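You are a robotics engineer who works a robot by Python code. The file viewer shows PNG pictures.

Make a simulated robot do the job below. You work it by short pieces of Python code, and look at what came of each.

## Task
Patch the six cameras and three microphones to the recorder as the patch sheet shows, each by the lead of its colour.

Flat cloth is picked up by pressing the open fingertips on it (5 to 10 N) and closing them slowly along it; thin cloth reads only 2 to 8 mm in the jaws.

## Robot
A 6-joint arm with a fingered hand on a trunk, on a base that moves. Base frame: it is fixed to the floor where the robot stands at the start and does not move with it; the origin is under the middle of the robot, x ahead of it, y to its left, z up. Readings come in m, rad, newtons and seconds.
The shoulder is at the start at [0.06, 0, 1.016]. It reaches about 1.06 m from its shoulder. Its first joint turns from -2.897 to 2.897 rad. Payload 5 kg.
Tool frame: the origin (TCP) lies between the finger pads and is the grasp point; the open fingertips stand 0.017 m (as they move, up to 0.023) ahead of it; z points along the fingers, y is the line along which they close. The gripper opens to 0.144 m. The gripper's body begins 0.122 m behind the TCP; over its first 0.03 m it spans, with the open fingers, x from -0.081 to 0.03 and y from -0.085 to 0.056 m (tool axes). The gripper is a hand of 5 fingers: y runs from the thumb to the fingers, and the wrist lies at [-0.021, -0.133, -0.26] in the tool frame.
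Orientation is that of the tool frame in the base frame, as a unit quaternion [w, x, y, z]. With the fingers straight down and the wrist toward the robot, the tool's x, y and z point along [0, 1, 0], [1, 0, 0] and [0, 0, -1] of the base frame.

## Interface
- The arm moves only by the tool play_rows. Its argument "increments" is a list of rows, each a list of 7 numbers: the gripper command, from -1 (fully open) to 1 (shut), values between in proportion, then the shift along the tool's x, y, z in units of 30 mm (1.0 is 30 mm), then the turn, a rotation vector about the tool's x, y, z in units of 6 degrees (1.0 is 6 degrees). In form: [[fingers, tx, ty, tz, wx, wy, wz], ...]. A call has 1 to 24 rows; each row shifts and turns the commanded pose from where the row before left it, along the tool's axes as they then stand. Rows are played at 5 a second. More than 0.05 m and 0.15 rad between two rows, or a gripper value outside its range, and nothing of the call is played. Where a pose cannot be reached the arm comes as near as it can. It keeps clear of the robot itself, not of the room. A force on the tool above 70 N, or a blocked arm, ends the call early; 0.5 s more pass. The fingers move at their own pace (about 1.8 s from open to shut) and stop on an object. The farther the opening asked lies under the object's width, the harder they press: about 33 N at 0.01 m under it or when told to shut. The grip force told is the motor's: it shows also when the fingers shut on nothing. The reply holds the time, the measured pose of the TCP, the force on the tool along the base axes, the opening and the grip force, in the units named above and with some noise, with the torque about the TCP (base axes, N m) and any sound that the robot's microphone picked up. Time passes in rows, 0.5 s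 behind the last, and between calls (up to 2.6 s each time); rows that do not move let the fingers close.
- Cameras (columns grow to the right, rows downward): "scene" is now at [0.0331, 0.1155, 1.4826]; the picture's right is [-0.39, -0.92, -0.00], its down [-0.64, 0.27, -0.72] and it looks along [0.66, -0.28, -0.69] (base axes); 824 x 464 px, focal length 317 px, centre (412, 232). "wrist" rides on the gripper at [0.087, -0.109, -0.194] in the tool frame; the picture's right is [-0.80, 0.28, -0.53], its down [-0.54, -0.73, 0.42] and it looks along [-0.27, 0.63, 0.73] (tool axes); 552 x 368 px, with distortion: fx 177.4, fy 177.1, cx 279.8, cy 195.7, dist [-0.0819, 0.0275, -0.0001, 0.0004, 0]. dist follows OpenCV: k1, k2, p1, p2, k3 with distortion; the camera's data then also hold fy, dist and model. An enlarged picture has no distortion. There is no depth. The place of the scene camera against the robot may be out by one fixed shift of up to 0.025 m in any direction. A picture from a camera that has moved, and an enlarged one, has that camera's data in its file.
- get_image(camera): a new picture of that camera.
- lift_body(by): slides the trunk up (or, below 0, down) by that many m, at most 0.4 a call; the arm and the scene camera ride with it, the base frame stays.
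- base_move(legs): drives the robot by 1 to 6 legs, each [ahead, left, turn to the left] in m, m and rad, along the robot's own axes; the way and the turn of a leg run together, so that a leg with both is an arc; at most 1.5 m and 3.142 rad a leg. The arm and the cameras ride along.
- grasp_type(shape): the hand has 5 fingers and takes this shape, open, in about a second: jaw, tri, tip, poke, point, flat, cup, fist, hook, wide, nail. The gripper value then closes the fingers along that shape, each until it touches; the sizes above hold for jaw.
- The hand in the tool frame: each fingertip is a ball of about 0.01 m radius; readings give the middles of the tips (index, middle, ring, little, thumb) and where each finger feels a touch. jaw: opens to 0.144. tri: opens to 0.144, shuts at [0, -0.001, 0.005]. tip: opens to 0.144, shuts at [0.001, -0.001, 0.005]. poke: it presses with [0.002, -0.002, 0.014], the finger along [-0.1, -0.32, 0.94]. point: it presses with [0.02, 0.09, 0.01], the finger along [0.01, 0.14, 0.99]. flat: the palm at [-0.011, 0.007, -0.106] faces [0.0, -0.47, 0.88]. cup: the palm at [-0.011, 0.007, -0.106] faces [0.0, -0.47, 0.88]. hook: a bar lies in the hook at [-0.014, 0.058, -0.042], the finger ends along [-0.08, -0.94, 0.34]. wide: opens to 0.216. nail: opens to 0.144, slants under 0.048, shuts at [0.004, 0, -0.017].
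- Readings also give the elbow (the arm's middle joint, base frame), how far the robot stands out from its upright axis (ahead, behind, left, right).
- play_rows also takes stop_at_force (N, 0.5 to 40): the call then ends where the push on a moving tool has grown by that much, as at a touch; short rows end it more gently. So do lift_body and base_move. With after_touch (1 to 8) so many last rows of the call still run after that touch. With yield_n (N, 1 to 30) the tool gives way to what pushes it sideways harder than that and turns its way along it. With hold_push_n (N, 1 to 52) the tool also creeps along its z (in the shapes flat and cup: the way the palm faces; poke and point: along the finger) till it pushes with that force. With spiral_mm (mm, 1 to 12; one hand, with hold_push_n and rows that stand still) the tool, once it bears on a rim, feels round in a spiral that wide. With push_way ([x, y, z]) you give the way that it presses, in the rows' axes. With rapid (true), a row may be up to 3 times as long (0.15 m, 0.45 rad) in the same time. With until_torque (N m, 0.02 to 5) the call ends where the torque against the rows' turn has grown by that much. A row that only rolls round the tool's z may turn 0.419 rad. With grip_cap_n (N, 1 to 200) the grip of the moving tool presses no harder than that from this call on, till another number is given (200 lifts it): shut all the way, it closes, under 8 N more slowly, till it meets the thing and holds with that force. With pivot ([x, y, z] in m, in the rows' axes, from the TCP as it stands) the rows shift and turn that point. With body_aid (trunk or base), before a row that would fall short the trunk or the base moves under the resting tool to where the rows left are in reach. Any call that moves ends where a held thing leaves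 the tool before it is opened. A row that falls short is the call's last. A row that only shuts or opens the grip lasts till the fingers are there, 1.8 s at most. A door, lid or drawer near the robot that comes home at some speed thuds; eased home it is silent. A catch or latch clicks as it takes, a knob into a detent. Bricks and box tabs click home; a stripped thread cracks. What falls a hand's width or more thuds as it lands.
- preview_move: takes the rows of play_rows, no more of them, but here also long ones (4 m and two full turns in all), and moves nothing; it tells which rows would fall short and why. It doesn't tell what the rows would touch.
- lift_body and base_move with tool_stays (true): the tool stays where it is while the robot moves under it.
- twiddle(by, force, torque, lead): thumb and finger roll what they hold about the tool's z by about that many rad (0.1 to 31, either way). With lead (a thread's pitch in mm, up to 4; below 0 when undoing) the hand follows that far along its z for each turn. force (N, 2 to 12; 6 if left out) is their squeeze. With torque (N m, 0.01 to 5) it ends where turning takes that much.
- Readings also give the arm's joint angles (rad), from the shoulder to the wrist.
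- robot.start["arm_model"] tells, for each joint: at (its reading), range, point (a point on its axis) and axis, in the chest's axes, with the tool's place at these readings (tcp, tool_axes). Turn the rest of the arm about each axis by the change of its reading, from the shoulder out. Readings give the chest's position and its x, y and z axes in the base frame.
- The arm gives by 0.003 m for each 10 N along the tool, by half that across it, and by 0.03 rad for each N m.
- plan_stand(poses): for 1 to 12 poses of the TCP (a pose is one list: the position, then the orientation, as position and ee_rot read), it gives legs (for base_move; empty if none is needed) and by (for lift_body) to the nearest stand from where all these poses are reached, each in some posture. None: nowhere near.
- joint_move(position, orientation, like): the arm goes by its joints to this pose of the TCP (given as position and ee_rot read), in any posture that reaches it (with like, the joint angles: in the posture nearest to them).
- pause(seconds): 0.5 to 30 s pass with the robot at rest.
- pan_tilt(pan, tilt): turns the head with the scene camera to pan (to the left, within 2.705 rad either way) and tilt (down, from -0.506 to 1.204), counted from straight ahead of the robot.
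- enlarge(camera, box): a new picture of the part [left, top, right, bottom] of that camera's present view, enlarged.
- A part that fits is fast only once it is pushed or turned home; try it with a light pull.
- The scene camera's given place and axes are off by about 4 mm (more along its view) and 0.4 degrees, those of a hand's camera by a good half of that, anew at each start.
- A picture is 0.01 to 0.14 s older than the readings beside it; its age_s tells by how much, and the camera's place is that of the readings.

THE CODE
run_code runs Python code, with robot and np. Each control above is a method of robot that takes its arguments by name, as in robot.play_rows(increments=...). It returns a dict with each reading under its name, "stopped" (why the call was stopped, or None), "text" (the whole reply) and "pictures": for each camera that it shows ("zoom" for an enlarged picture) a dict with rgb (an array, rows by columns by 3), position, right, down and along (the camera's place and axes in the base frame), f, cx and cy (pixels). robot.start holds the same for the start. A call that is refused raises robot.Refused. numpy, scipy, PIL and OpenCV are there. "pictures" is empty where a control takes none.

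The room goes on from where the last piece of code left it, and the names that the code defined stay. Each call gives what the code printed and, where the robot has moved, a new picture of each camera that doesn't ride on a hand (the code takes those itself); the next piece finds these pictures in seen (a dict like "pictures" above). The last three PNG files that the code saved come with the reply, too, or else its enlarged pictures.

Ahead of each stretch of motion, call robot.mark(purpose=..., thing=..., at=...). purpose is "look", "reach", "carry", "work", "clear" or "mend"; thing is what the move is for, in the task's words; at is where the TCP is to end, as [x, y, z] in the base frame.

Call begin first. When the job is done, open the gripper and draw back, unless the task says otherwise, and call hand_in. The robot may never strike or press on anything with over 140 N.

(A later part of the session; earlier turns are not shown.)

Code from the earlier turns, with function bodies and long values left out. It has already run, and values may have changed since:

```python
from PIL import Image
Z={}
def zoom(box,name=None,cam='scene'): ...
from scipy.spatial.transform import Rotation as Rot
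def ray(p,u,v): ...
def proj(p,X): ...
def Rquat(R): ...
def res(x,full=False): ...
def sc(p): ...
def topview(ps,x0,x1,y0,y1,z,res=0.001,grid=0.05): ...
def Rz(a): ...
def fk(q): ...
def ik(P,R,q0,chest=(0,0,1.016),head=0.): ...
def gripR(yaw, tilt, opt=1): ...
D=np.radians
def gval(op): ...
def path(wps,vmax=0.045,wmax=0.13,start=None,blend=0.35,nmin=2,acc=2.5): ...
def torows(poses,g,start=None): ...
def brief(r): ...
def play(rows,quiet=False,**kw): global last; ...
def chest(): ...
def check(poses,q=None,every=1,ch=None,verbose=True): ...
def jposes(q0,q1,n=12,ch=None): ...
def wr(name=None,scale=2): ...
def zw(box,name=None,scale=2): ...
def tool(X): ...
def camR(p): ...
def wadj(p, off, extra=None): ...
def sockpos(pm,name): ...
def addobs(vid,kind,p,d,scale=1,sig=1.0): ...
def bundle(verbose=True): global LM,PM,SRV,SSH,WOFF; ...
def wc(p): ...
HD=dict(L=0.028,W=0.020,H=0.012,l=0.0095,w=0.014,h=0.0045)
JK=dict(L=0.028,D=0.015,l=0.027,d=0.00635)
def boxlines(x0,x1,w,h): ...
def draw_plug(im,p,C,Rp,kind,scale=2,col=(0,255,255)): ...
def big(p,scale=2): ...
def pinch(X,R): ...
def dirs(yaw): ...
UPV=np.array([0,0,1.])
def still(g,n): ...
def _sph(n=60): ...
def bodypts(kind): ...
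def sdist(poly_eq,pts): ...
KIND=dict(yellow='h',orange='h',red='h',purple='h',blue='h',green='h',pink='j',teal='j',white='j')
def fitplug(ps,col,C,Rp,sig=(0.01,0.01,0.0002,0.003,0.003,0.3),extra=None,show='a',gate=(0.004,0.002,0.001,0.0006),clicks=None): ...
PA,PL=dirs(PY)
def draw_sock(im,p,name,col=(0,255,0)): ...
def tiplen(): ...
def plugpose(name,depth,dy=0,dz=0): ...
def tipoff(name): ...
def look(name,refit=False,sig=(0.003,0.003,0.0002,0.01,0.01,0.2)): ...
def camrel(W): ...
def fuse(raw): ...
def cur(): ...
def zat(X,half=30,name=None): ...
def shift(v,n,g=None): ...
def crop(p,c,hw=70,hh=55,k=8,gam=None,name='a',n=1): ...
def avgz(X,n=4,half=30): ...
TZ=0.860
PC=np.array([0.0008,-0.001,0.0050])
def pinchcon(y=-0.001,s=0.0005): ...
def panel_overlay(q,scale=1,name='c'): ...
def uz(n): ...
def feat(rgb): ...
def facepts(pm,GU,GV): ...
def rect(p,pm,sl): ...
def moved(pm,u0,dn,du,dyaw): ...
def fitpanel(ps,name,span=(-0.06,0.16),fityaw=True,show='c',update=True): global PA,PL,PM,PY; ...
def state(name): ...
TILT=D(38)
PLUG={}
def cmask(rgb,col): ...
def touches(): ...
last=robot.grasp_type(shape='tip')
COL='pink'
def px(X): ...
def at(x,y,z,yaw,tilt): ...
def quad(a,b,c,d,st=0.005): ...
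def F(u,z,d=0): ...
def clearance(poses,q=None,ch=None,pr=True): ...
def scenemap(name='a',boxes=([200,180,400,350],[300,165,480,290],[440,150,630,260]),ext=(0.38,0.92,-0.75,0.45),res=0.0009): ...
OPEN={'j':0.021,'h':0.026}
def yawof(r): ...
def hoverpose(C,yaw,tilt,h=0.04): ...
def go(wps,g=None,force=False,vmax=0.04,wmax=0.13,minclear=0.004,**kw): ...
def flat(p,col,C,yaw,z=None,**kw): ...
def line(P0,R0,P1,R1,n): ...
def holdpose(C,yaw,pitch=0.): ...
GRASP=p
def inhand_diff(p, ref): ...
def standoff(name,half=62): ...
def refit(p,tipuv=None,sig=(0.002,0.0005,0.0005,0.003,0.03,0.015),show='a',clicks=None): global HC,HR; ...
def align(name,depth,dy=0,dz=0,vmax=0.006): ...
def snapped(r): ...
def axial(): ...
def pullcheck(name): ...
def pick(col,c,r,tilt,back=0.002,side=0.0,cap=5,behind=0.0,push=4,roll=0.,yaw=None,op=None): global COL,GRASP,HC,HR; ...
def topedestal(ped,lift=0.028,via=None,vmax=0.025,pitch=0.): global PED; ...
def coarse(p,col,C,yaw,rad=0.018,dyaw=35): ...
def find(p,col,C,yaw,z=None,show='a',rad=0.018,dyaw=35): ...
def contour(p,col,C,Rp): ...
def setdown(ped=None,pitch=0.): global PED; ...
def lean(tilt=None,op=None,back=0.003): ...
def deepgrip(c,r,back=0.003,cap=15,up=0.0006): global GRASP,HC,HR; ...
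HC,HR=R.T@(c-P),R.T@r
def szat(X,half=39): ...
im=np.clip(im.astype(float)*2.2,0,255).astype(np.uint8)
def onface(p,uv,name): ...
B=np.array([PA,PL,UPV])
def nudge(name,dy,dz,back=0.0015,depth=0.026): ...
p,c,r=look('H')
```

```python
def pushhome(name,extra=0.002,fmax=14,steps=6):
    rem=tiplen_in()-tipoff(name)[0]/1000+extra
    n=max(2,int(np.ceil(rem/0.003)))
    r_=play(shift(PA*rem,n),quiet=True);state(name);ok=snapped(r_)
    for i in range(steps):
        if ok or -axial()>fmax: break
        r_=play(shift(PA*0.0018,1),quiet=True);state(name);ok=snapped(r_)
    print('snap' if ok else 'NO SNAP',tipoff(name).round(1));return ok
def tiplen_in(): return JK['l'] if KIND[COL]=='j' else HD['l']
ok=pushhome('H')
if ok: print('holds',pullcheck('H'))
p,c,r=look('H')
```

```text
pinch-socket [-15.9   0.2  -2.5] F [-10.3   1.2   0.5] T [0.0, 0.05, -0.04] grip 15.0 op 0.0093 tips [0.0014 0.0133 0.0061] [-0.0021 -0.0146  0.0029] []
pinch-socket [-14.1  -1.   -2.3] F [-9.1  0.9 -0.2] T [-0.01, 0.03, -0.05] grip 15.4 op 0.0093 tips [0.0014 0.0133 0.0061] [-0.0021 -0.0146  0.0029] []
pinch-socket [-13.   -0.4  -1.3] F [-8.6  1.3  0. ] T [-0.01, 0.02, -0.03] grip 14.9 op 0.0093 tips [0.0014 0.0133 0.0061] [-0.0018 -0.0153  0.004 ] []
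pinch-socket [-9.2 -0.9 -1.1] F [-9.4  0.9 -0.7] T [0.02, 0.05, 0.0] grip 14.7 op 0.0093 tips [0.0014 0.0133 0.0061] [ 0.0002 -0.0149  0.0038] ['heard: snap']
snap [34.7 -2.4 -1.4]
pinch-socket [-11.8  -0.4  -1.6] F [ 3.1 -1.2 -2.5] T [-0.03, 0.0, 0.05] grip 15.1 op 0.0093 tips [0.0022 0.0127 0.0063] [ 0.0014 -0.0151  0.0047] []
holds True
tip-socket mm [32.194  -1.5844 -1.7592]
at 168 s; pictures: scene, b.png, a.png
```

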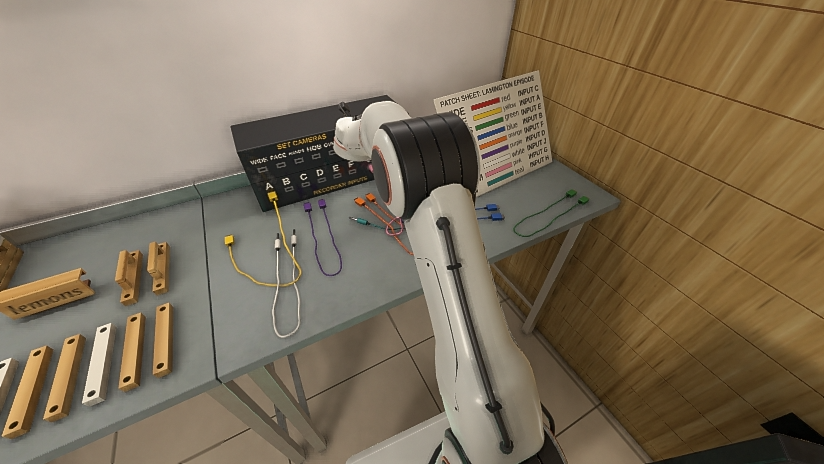

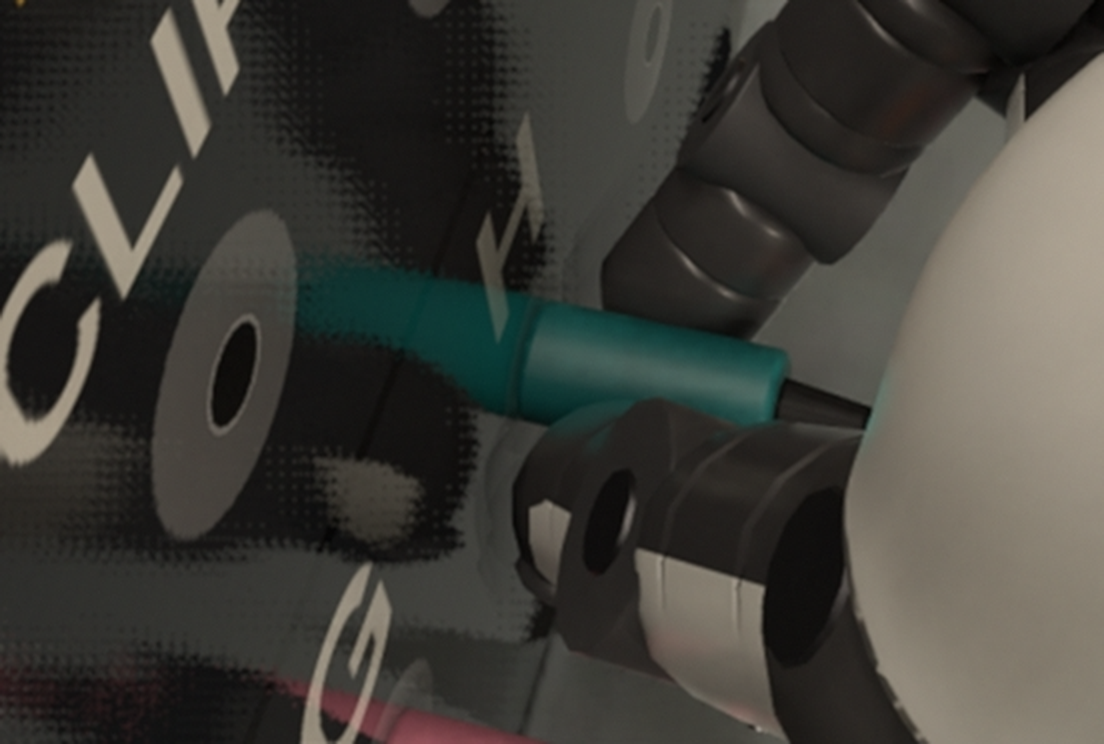

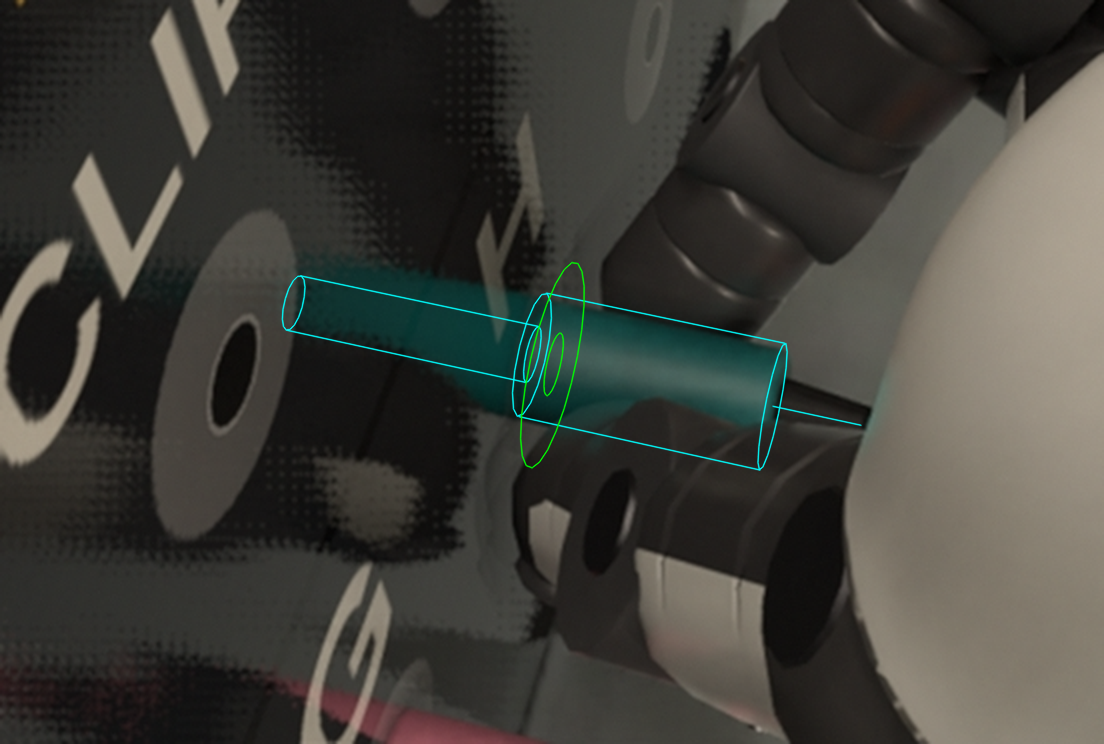

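```python
DONE={'A':'yellow','G':'pink','H':'teal'}
p=zoom([205,190,365,280],'a');p=zoom([235,260,335,316],'b');p=zoom([335,180,435,236+20],'c')
```

```text
at 168 s; pictures: a.png, b.png, c.png
```

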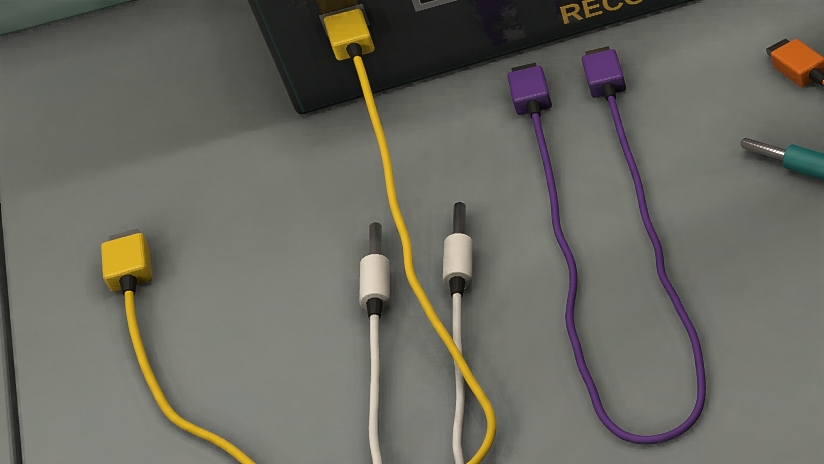

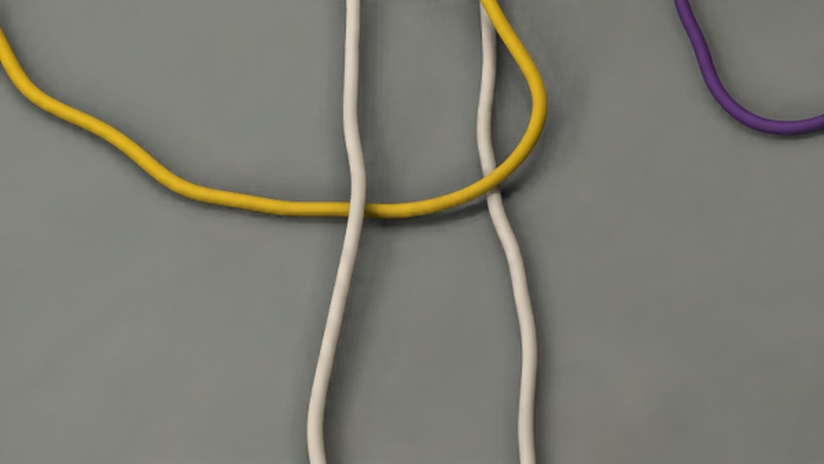

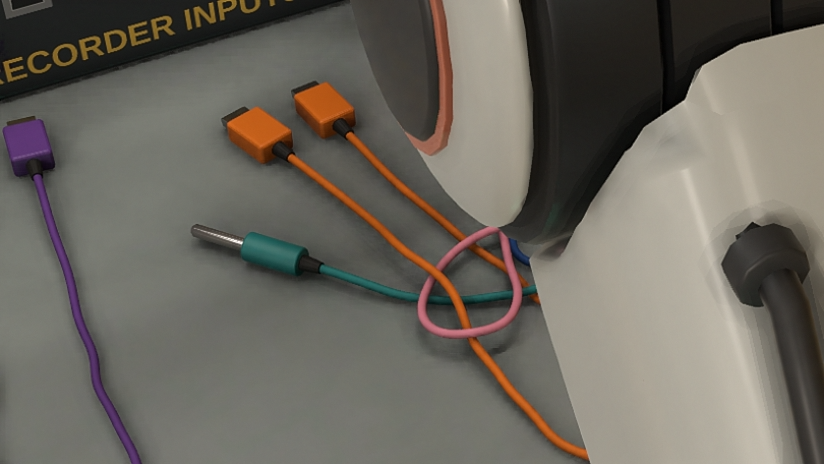

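```python
def release(name,op=None):
    P,R=cur();robot.mark(purpose='clear',thing=COL+' plug in '+name,at=list(map(float,P-R[:,2]*0.04)))
    play(still(gval(op or OPEN[KIND[COL]]+0.001),1),quiet=True);DONE[name]=COL
    P,R=cur();return (P-R[:,2]*0.035+UPV*0.004,R)
w=release('H')
Cw=np.array([0.696,0.185,TZ+0.007]);hv=hoverpose(Cw,D(-5),D(5),0.045)
robot.mark(purpose='reach',thing='white lead, right plug',at=list(map(float,hv[0])))
r_=go([w,at(0.74,-0.05,0.985,2,26),at(0.69,0.12,0.96,-3,10),hv],g=gval(0.021))
p=zat(Cw,45);c,r=find(p,'white',Cw,D(-5));pw1=p
s=szat(Cw,22);Image.fromarray(big(s)).save('b.png')
```

```text
ikerr 0.0000 maxdj 0.14 q [-0.52  0.75  0.    1.08 -1.23  2.01  1.59] j2min 0.36 {'panel': (0.013, 'ttip', 0)}
t 172.8 | position [0.6834, 0.1984, 0.9222] | ee_rot [0.003, 0.998, -0.045, 0.046] | ft_force [0.4, 0.6, -0.6] | ft_torque [0.04, 0.0, -0.02] | opening 0.023 | finger_force 0.1 | joint angles [-0.517, 0.754, 0.0, 1.077, -1.236, 2.009, 1.599]
   > joints allow a turn about the tool's z of: [0.524, -1.745]
   tips [-0.0003, 0.0207, 0.0055] [0.0007, -0.0216, 0.0044] stopped: None
   coarse score 0.45 moved mm [-2.9 -1.9  0. ]
white centre [0.6921 0.1835 0.867 ] yaw,pitch(down+),roll [-17.7   0.    0. ] n [93] rms mm [0.33] moved mm [-1.   0.1 -0. ]
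at 173 s; pictures: scene, a.png, b.png
```

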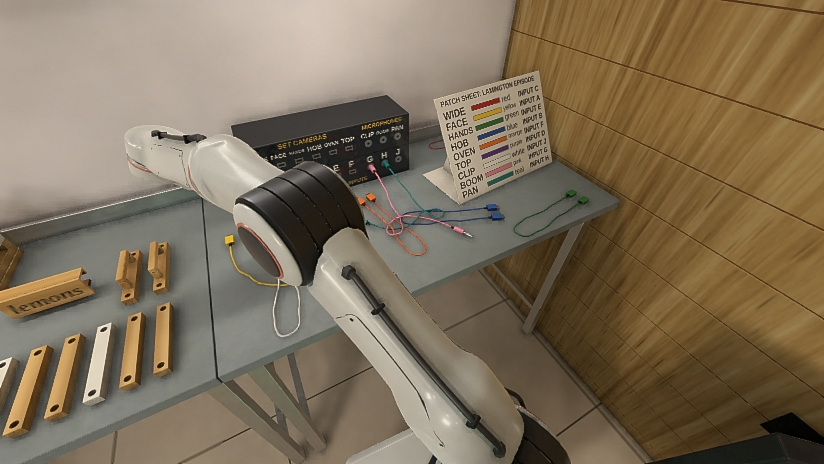

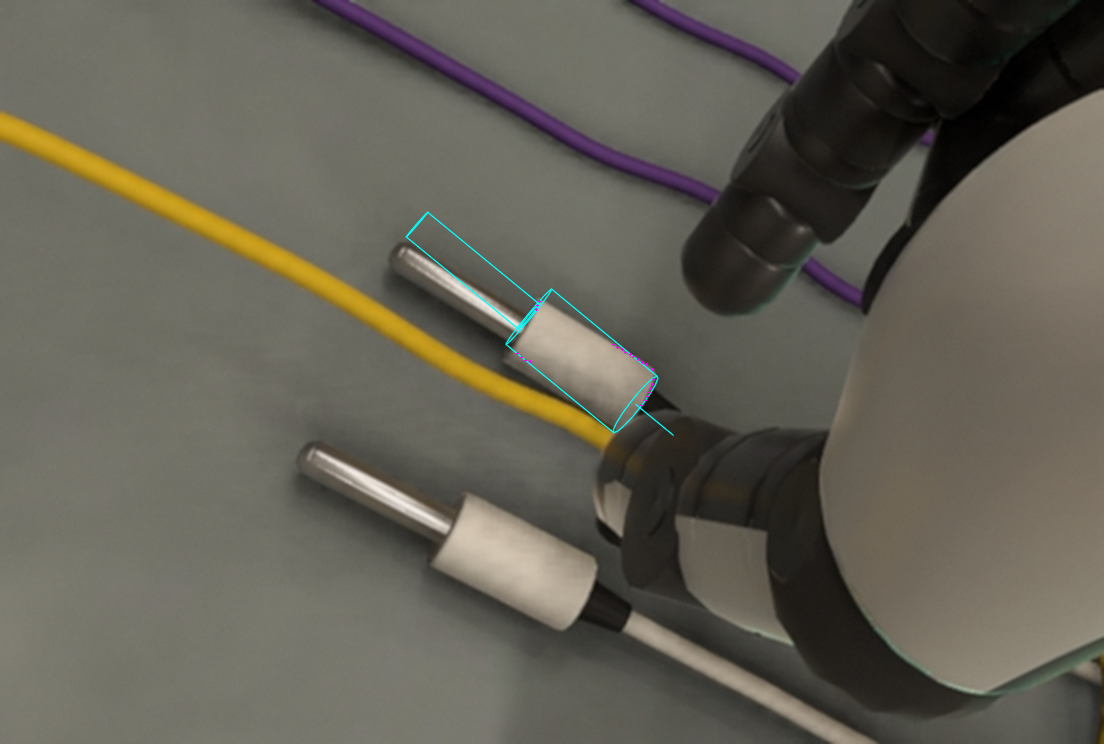

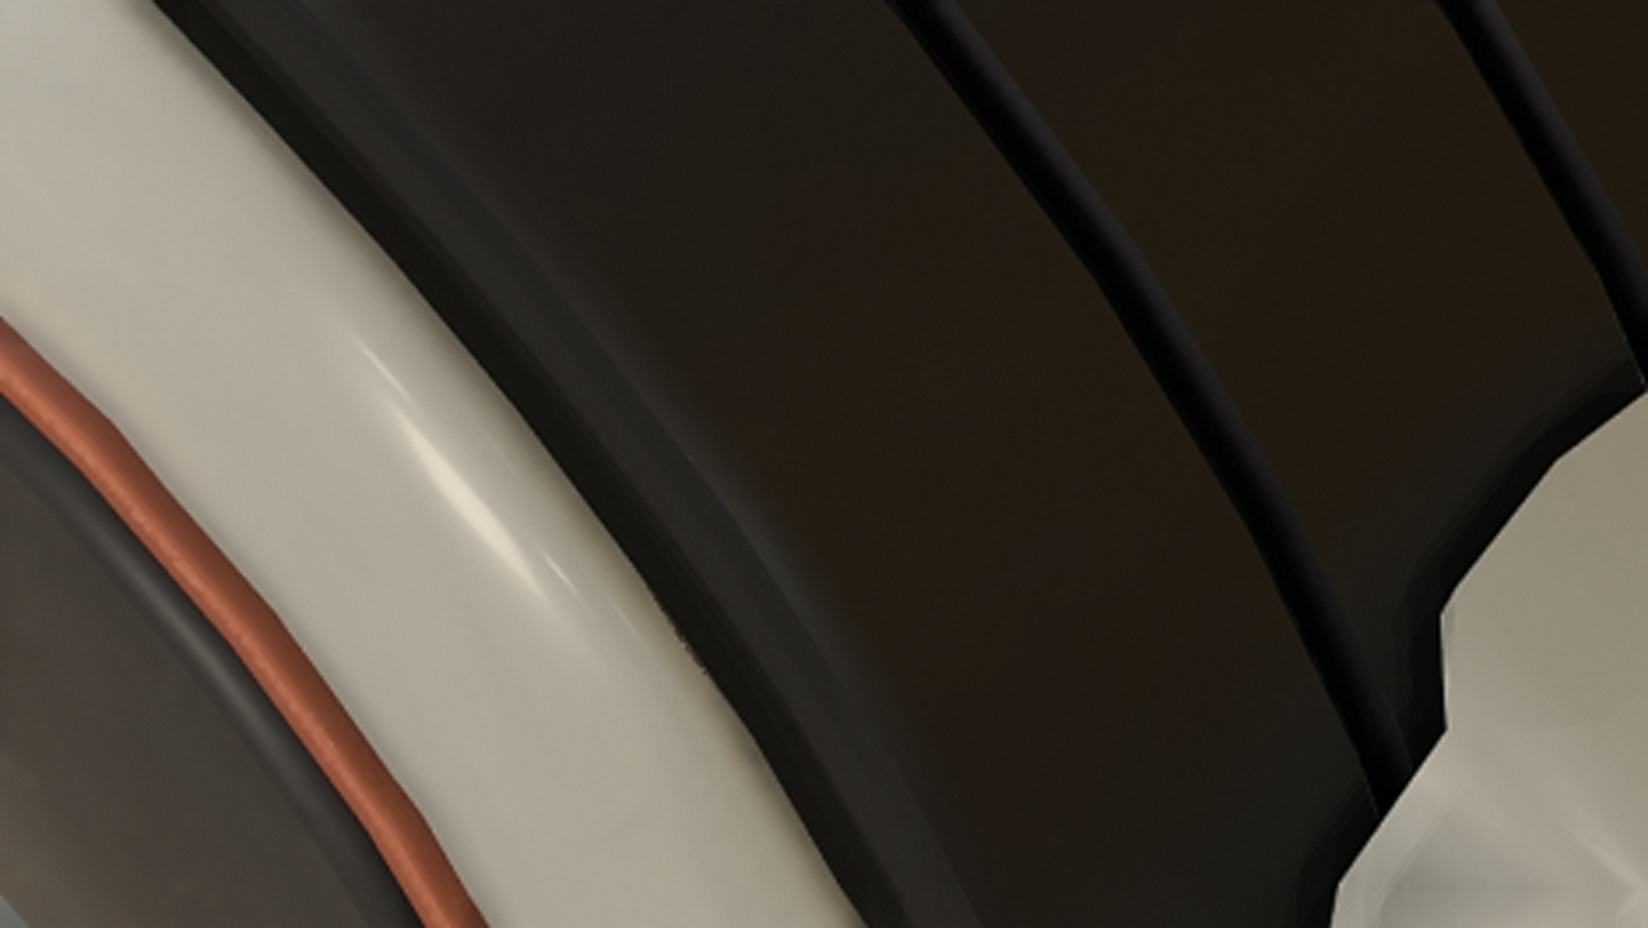

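```python
def hit(p,uv,z):
    o,d=ray(p,uv[0]/2,uv[1]/2);return o+d*(z-o[2])/d[2]
def jackclick(p,tip,tail,z=TZ+0.007,show='a'):
    # tip: end of the pin; tail: where the boot ends in the cord
    t,e=hit(p,tip,z),hit(p,tail,z);a=(t-e)/np.linalg.norm(t-e);yaw=np.arctan2(a[1],a[0]);c=t-a*(JK['L']/2+JK['l'])
    print('jack',c,'yaw',np.degrees(yaw).round(1),'len',np.linalg.norm(t-e).round(4));return c,Rz(yaw)
cR,rR=jackclick(pw1,(396,254),(646,402));cL,rL=jackclick(pw1,(305,454),(628,620))
im=big(pw1);draw_plug(im,pw1,cR,rR,'j');draw_plug(im,pw1,cL,rL,'j');Image.fromarray(im).save('a.png')
s=sc(Z['a']);rgb=pw1['rgb'].astype(int);ym=(rgb[...,0]>140)&(rgb[...,2]<70)
for uv in [(391,190),(398,218),(406,245),(410,275),(424,303),(440,328),(456,352)]:
    o,d=ray(s,*uv);zs=np.arange(TZ,TZ+0.06,0.0005);X=o+np.outer((zs-o[2])/d[2],d);U=np.round(proj(pw1,X)).astype(int)
    k=[i for i,(u,v) in enumerate(U) if 0<=u<ym.shape[1] and 0<=v<ym.shape[0] and ym[v,u]]
    print(uv,X[k].mean(0) if k else None)
```

```text
jack [0.6922 0.1842 0.867 ] yaw -8.2 len 0.0585
jack [0.6933 0.225  0.867 ] yaw -6.3 len 0.0673
(391, 190) [0.7243 0.206  0.8962]
(398, 218) [0.707  0.2057 0.892 ]
(406, 245) [0.6912 0.205  0.8872]
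(410, 275) None
(424, 303) None
(440, 328) None
(456, 352) None
at 173 s; pictures: a.png
```

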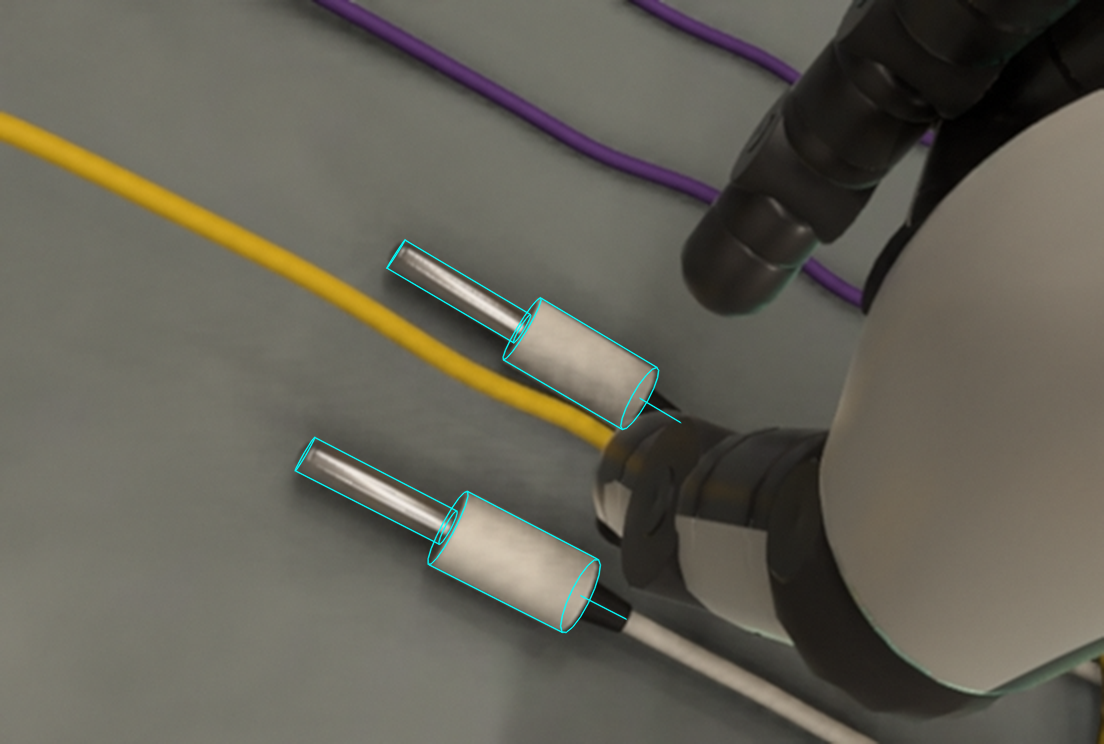

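```python
def pick(col,c,r,tilt,back=0.002,side=0.0,cap=5,push=4,roll=0.,yaw=None,op=None,via=((0,0,0.016),)):
    global COL,HC,HR,GRASP
    COL=col;yaw=yawof(r) if yaw is None else yaw;a,lf=dirs(yaw);Rg=Rot.from_rotvec(a*roll).as_matrix()@gripR(yaw,tilt)
    ht=0.0122+0.0018*min(1,tilt/D(30))
    Xg=np.r_[c[:2],TZ+ht]-back*a+side*lf
    robot.mark(purpose='reach',thing=col+' plug on the table',at=list(map(float,pinch(Xg,Rg)[0])))
    w=[pinch(Xg+v[0]*a+v[1]*lf+v[2]*UPV,Rg) for v in via]+[pinch(Xg+0.004*UPV,Rg)]
    ps=path(w,vmax=0.014,acc=1.5);clearance(ps)
    play(torows(ps,gval(op or OPEN[KIND[col]])),quiet=True)
    P,R=cur();err=Xg-(P+R@PC);err[2]=0
    if np.linalg.norm(err)<0.0015: err*=0
    r_=play(shift(err-UPV*0.002,1)+shift(-UPV*0.008,4),stop_at_force=3,quiet=True);touches()
    if not r_['stopped']: print('no table touch')
    P,R=cur();hz=(P+R@PC)[2]-TZ;print('   pinch height %.4f'%hz,'xy error',((P+R@PC-Xg)[:2]*1000).round(1))
    if hz>ht+0.0028: raise RuntimeError('stopped too high')
    way=[float(x) for x in R.T@(-UPV)]
    play(still(1,2),grip_cap_n=cap,hold_push_n=push,push_way=way);touches()
    GRASP=zat(c+a*0.008,32);P,R=cur()
    HC=R.T@(c-P);HC[1]=-0.001;HR=R.T@Rz(yaw);print('   in hand',HC)
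    im=big(GRASP);draw_plug(im,GRASP,P+R@HC,R@HR,KIND[col]);Image.fromarray(im).save('a.png')
    if last['finger_force']<2 or sum(t is not None for t in (last.get('touch') or []))<2: raise RuntimeError('no grip')
pick('white',cR,rR,D(5),via=((0,-0.009,0.032),(0,-0.009,0.014),(0,-0.003,0.008)))
```

```text
ikerr 0.0000 maxdj 0.03 q [-0.49  0.8   0.    1.11 -1.19  1.94  1.69] j2min 0.75 {'table': (0.025, 'iDIP', 4)}
   tips [[0.6906, 0.1697, 0.8725], [0.6932, 0.1996, 0.873]] touch [(0, [0.6913, 0.1784, 0.8708]), (4, [0.6921, 0.19, 0.8702])]
   pinch height 0.0111 xy error [1.9 1.1]
t 176.6 | position [0.6902, 0.1837, 0.8765] | ee_rot [0.003, 0.997, -0.069, 0.043] | ft_force [1.2, -0.7, 4.8] | ft_torque [-0.05, -0.03, -0.02] | opening 0.0171 | finger_force 5.0 | joint angles [-0.489, 0.812, 0.0, 1.089, -1.185, 1.943, 1.684]
   > mean force: [-0.04, -0.46, 4.06]
   > touch: [[0.0019, 0.0093, 0.009], -, -, -, [0.0012, -0.0082, 0.0089]]
   > joints allow a turn about the tool's z of: [0.698, -1.745]
   tips [0.0008, 0.0152, 0.0044] [0.0002, -0.015, 0.003] stopped: None
   tips [[0.6893, 0.1685, 0.8722], [0.6927, 0.1985, 0.8735]] touch [(0, [0.6916, 0.1741, 0.8677]), (4, [0.6933, 0.1916, 0.8677])]
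   in hand [ 0.0015 -0.001   0.0097]
at 177 s; pictures: scene, a.png
```

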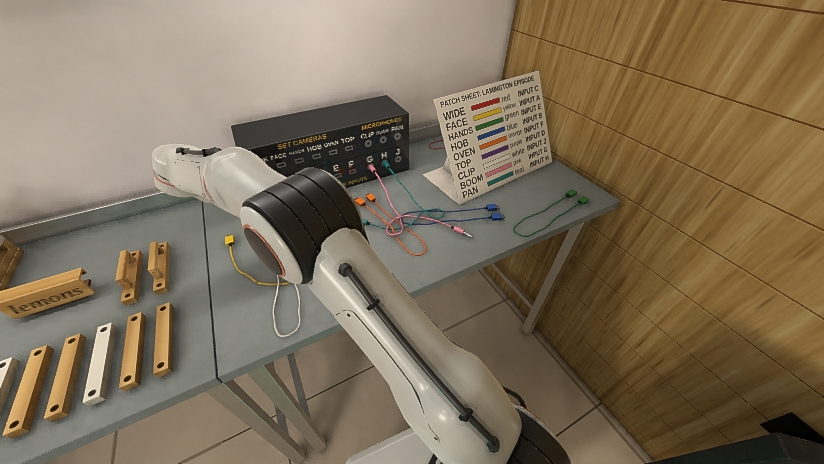

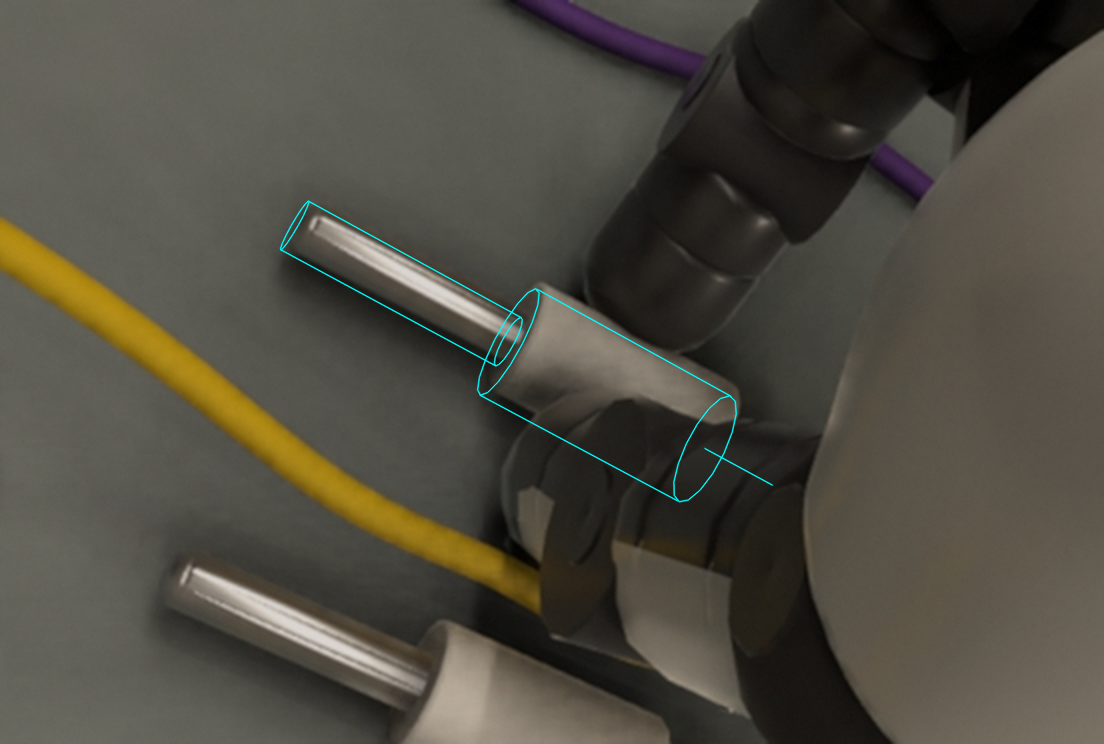

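```python
s=szat(np.array([0.77,-0.04,TZ]),22)
oL=find(s,'orange',np.array([0.775,-0.021,0]),D(21),show='a');oR=find(s,'orange',np.array([0.783,-0.054,0]),D(12),show='b');print(PLUG)
```

```text
coarse score 0.88 moved mm [5.3 1.1 0. ]
orange centre [ 0.7801 -0.0199  0.866 ] yaw,pitch(down+),roll [22.2  0.   0. ] n [432] rms mm [0.11] moved mm [-0.2  0.  -0. ]
   coarse score 0.90 moved mm [ 4.  -0.8  0. ]
orange centre [ 0.7866 -0.055   0.866 ] yaw,pitch(down+),roll [13.2 -0.   0. ] n [418] rms mm [0.08] moved mm [-0.4 -0.1  0. ]
{'pinkL': (array([ 0.7715, -0.1063,  0.867 ]), array([[ 0.9922,  0.1246,  0.    ],
       [-0.1246,  0.9922, -0.    ],
       [-0.    ,  0.    ,  1.    ]])), 'pinkR': (array([ 0.7773, -0.1425,  0.867 ]), array([[ 0.9989,  0.046 ,  0.    ],
       [-0.046 ,  0.9989, -0.    ],
       [-0.    ,  0.    ,  1.    ]])), 'orR': (array([ 0.7832, -0.0541,  0.866 ]), array([[ 0.9959, -0.0908,  0.    ],
       [ 0.0908,  0.9959, -0.    ],
       [-0.    ,  0.    ,  1.    ]])), 'orL': (array([ 0.778 , -0.0195,  0.8661]), array([[ 0.9314, -0.3639,  0.0002],
       [ 0.3639,  0.9314,  0.    ],
       [-0.0002,  0.    ,  1.    ]]))}
at 177 s; pictures: a.png, b.png
```

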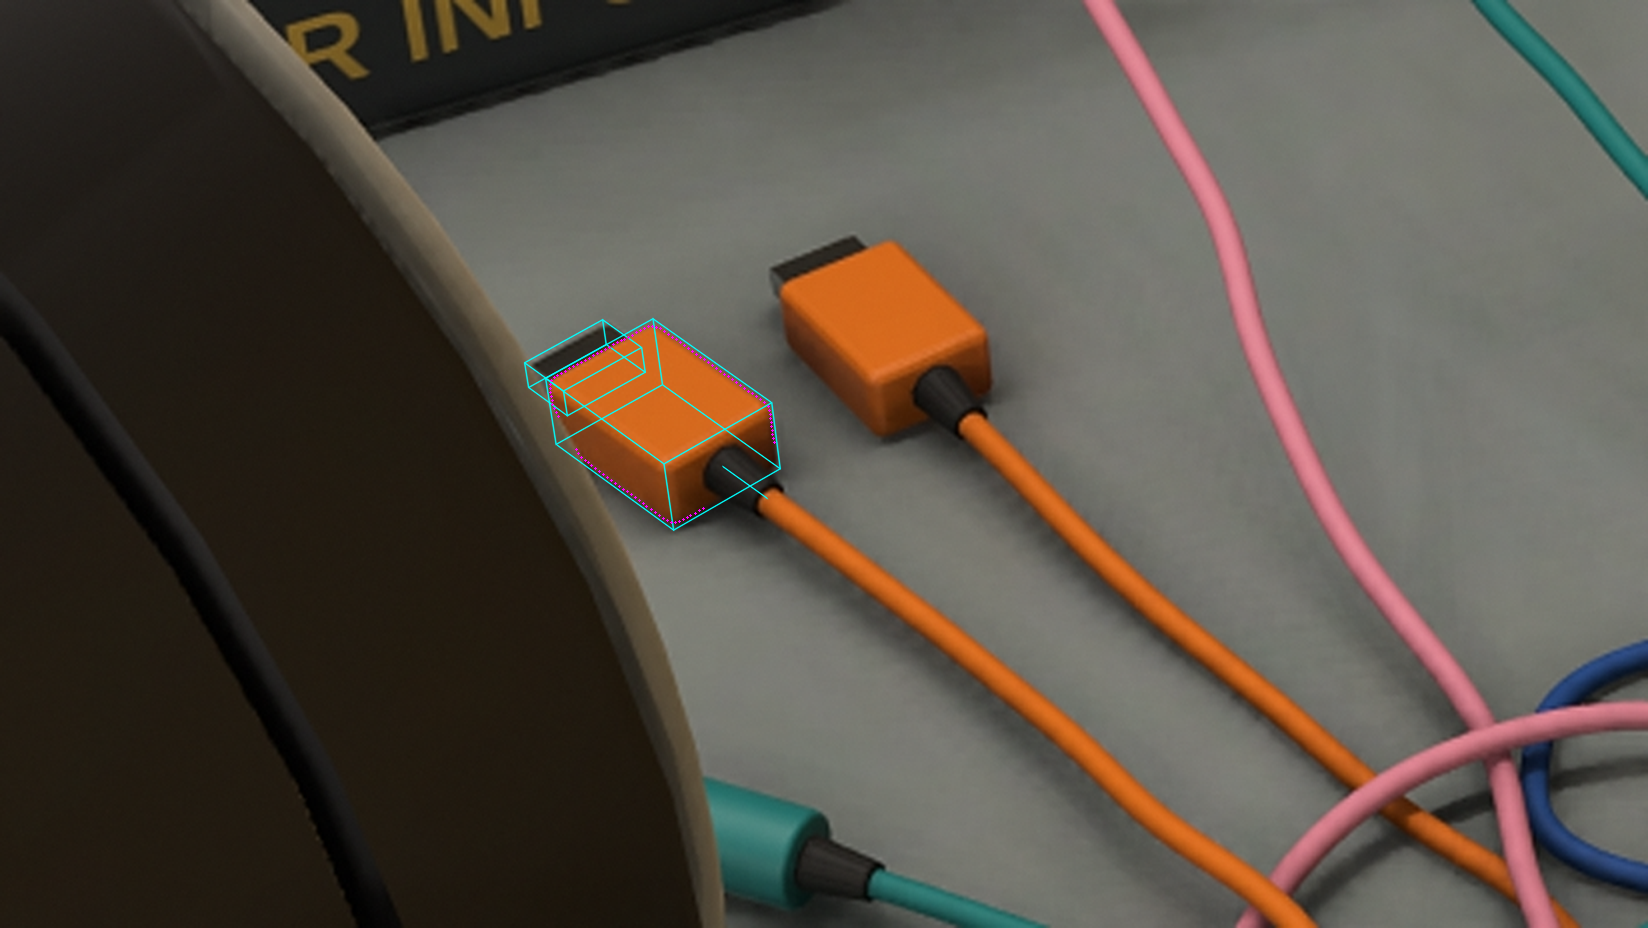

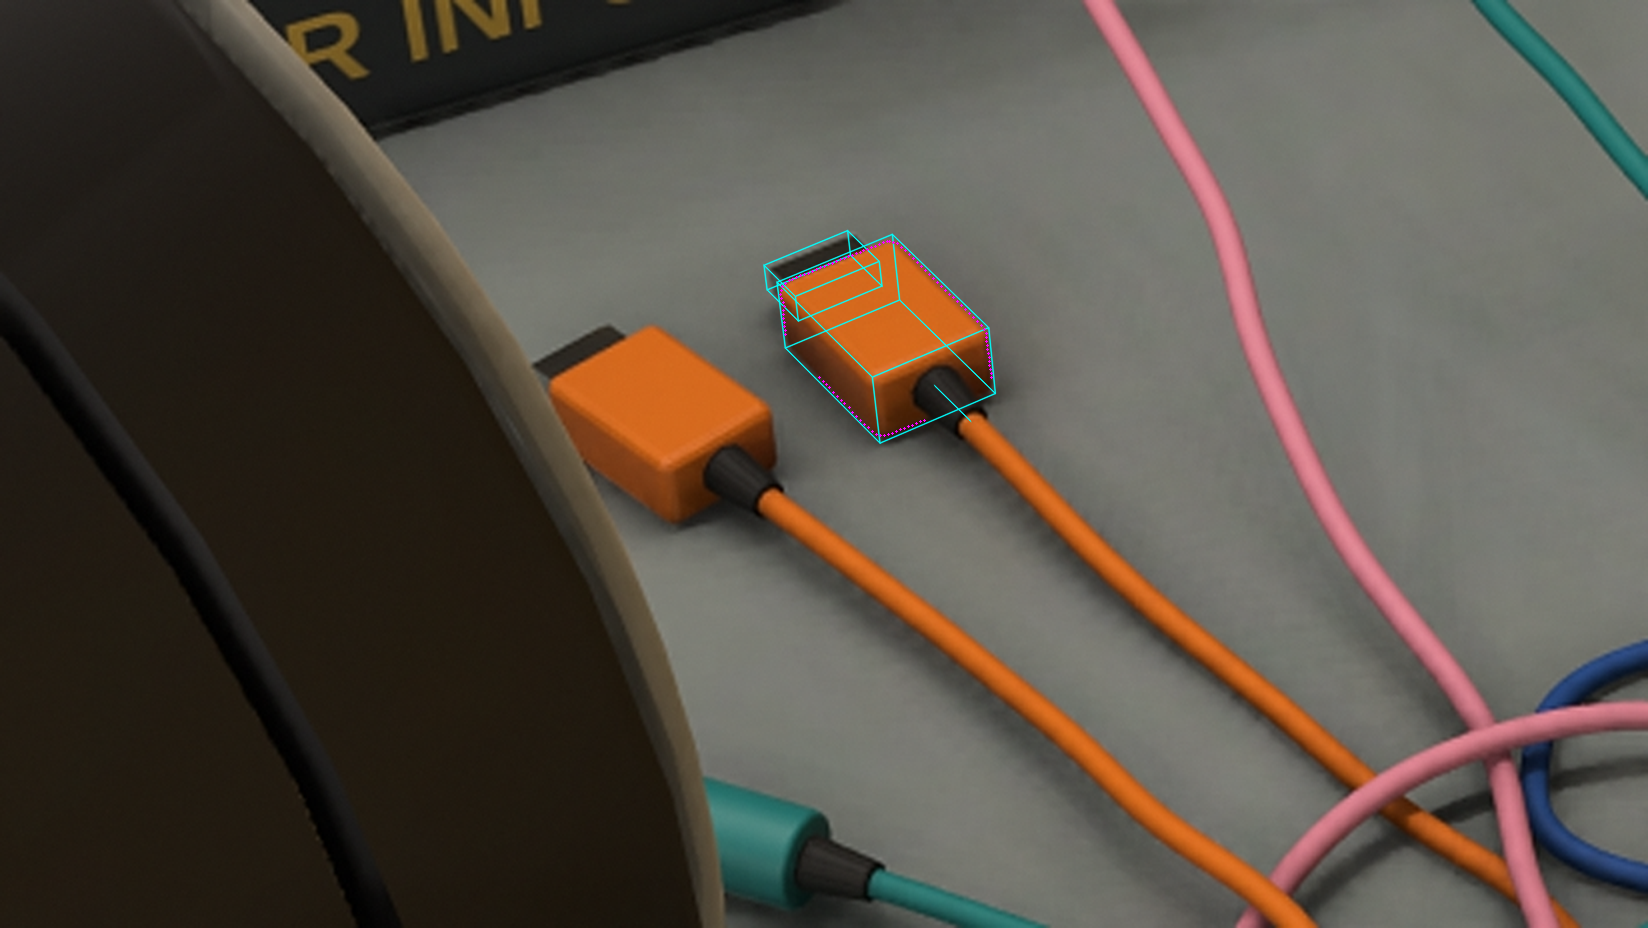

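```python
ped=(oL[0]-np.array([0.002,0,0]),Rz(D(13)))
p=topedestal(ped,lift=0.022,via=[holdpose([0.70,0.12,TZ+0.04],D(-4)),holdpose([0.765,0.01,TZ+0.045],D(8))],vmax=0.03)
oL2=find(p,'orange',oL[0],D(22),show='b',rad=0.006,dyaw=10)
```

```text
ikerr 0.0000 maxdj 0.09 q [-0.15  0.68  0.    1.28 -1.09  1.36  1.41] j2min 0.66 {'panel': (0.035, 'camera', 10), 'table': (0.031, 'iDIP', 0)}
t 179.2 | position [0.7754, -0.0221, 0.8936] | ee_rot [-0.004, 0.993, 0.111, 0.041] | ft_force [-0.9, 0.4, 4.0] | ft_torque [0.02, 0.01, 0.03] | opening 0.0087 | finger_force 4.5 | joint angles [-0.15, 0.686, 0.0, 1.258, -1.096, 1.379, 1.41]
   > touch: [[0.0025, 0.0049, 0.01], -, -, -, [-0.0003, -0.0037, 0.0087]]
   > joints allow a turn about the tool's z of: [0.698, -1.047]
   tips [0.0018, 0.0111, 0.0049] [0.0014, -0.0121, 0.0045] stopped: None
   tips [[0.78, -0.0324, 0.8889], [0.7745, -0.0099, 0.8892]] touch [(0, [0.7797, -0.0262, 0.8838]), (4, [0.775, -0.0184, 0.8849])]
   over pedestal by mm [-0.6  0.   4.9]
   coarse score 0.08 moved mm [-1.4  5.   0. ]
orange centre [ 0.7785 -0.0194  0.866 ] yaw,pitch(down+),roll [22.4 -0.  -0. ] n [82] rms mm [0.08] moved mm [-1.7 -4.1  0. ]
at 179 s; pictures: scene, a.png, b.png
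```

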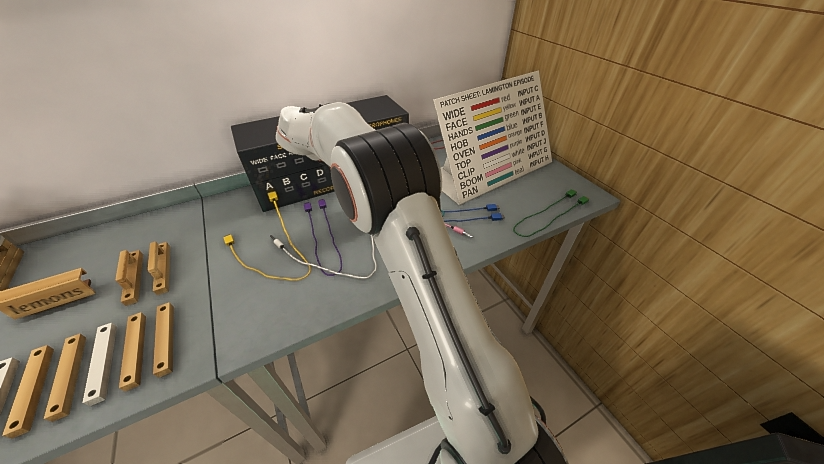

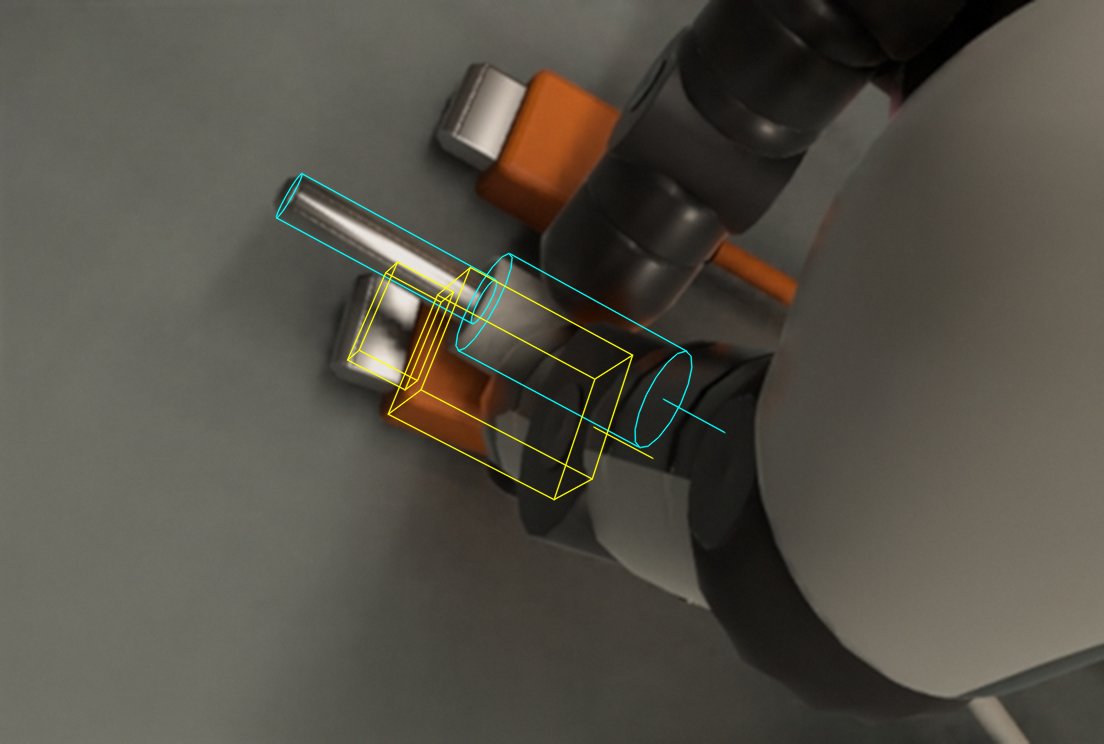

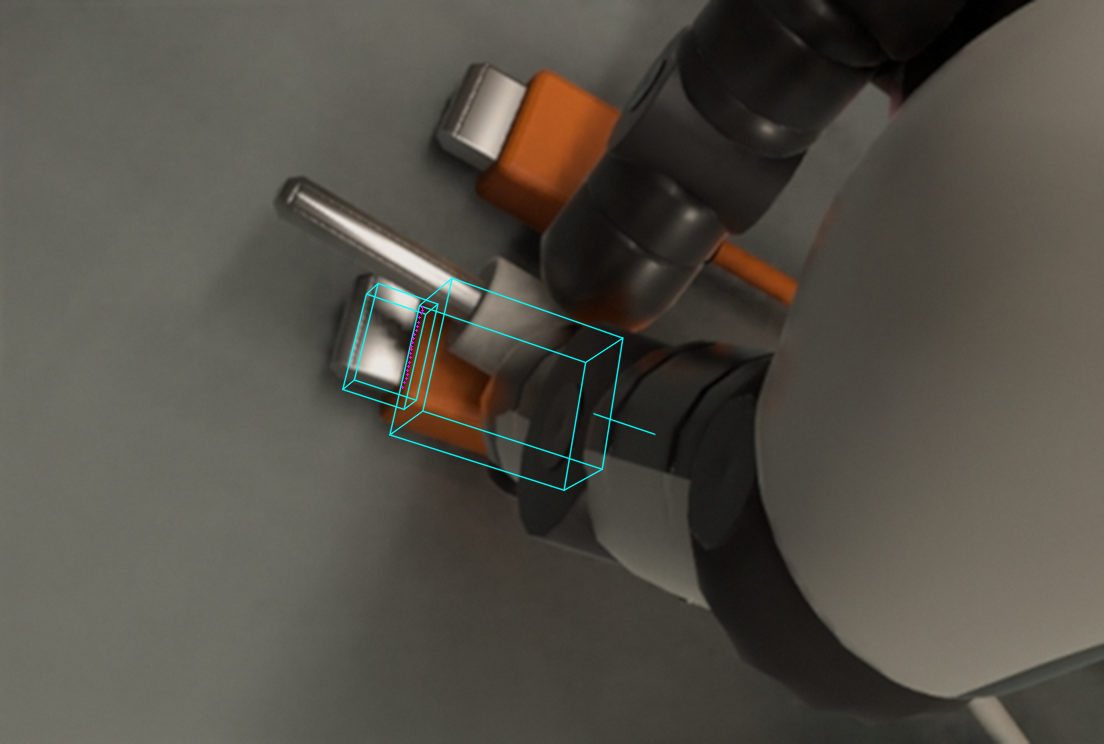

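```python
def slidelean(drop,ops,tilt=TILT,fwd=0.0,side=0.0,n=6,cap=None):
    Cp,py=PED;pa,pl=dirs(py);P,R=cur();X0=P+R@PC;t0=float(np.arccos(-R[2,2]))
    ut=np.interp(np.arange(1,n+1)/n,[0,1/6,5/6,1],[0,0.1,0.88,1]);uz=np.interp(np.arange(1,n+1)/n,[0,0.5,0.75,1],[0,0.66,0.88,1])
    ps=[pinch(X0-UPV*drop*b+(pa*fwd+pl*side)*b,gripR(py,t0+(tilt-t0)*a)) for a,b in zip(ut,uz)]
    robot.mark(purpose='work',thing=COL+' plug, deeper grip',at=list(map(float,ps[-1][0])));clearance(ps)
    rows=torows(ps,1)
    for rw,o in zip(rows,list(ops)+[ops[-1]]*n): rw[0]=1. if o is None else float(gval(o))
    play(rows,quiet=True,**({} if cap is None else {'grip_cap_n':cap}));touches();P,R=cur();print('   F',last['ft_force'],'grip',last['finger_force'],'pinch-ped',(np.array([pa,pl,UPV])@(P+R@PC-Cp)*1000).round(1))
    p=zat(Cp+0.008*pa,32);im=big(p);Image.fromarray(im).save('b.png');draw_plug(im,p,Cp,Rz(py),KIND[COL]);Image.fromarray(im).save('a.png');return p
p=slidelean(0.0088,[None,0.008,0.0115])
```

```text
ikerr 0.0000 maxdj 0.29 q [-0.13  0.43  0.    1.88 -1.57  0.69  2.66] j2min 0.43 {'panel': (0.044, 'camera', 0), 'table': (0.025, 'iDIP', 5)}
   tips [[0.7819, -0.0359, 0.8809], [0.7731, -0.0071, 0.8806]] touch [(0, [0.7802, -0.0299, 0.8796]), (4, [0.7762, -0.0161, 0.8793])]
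   F [1.2, -0.1, 4.3] grip 0.0 pinch-ped [-0.3 -0.6  1.3]
at 181 s; pictures: scene, b.png, a.png
```

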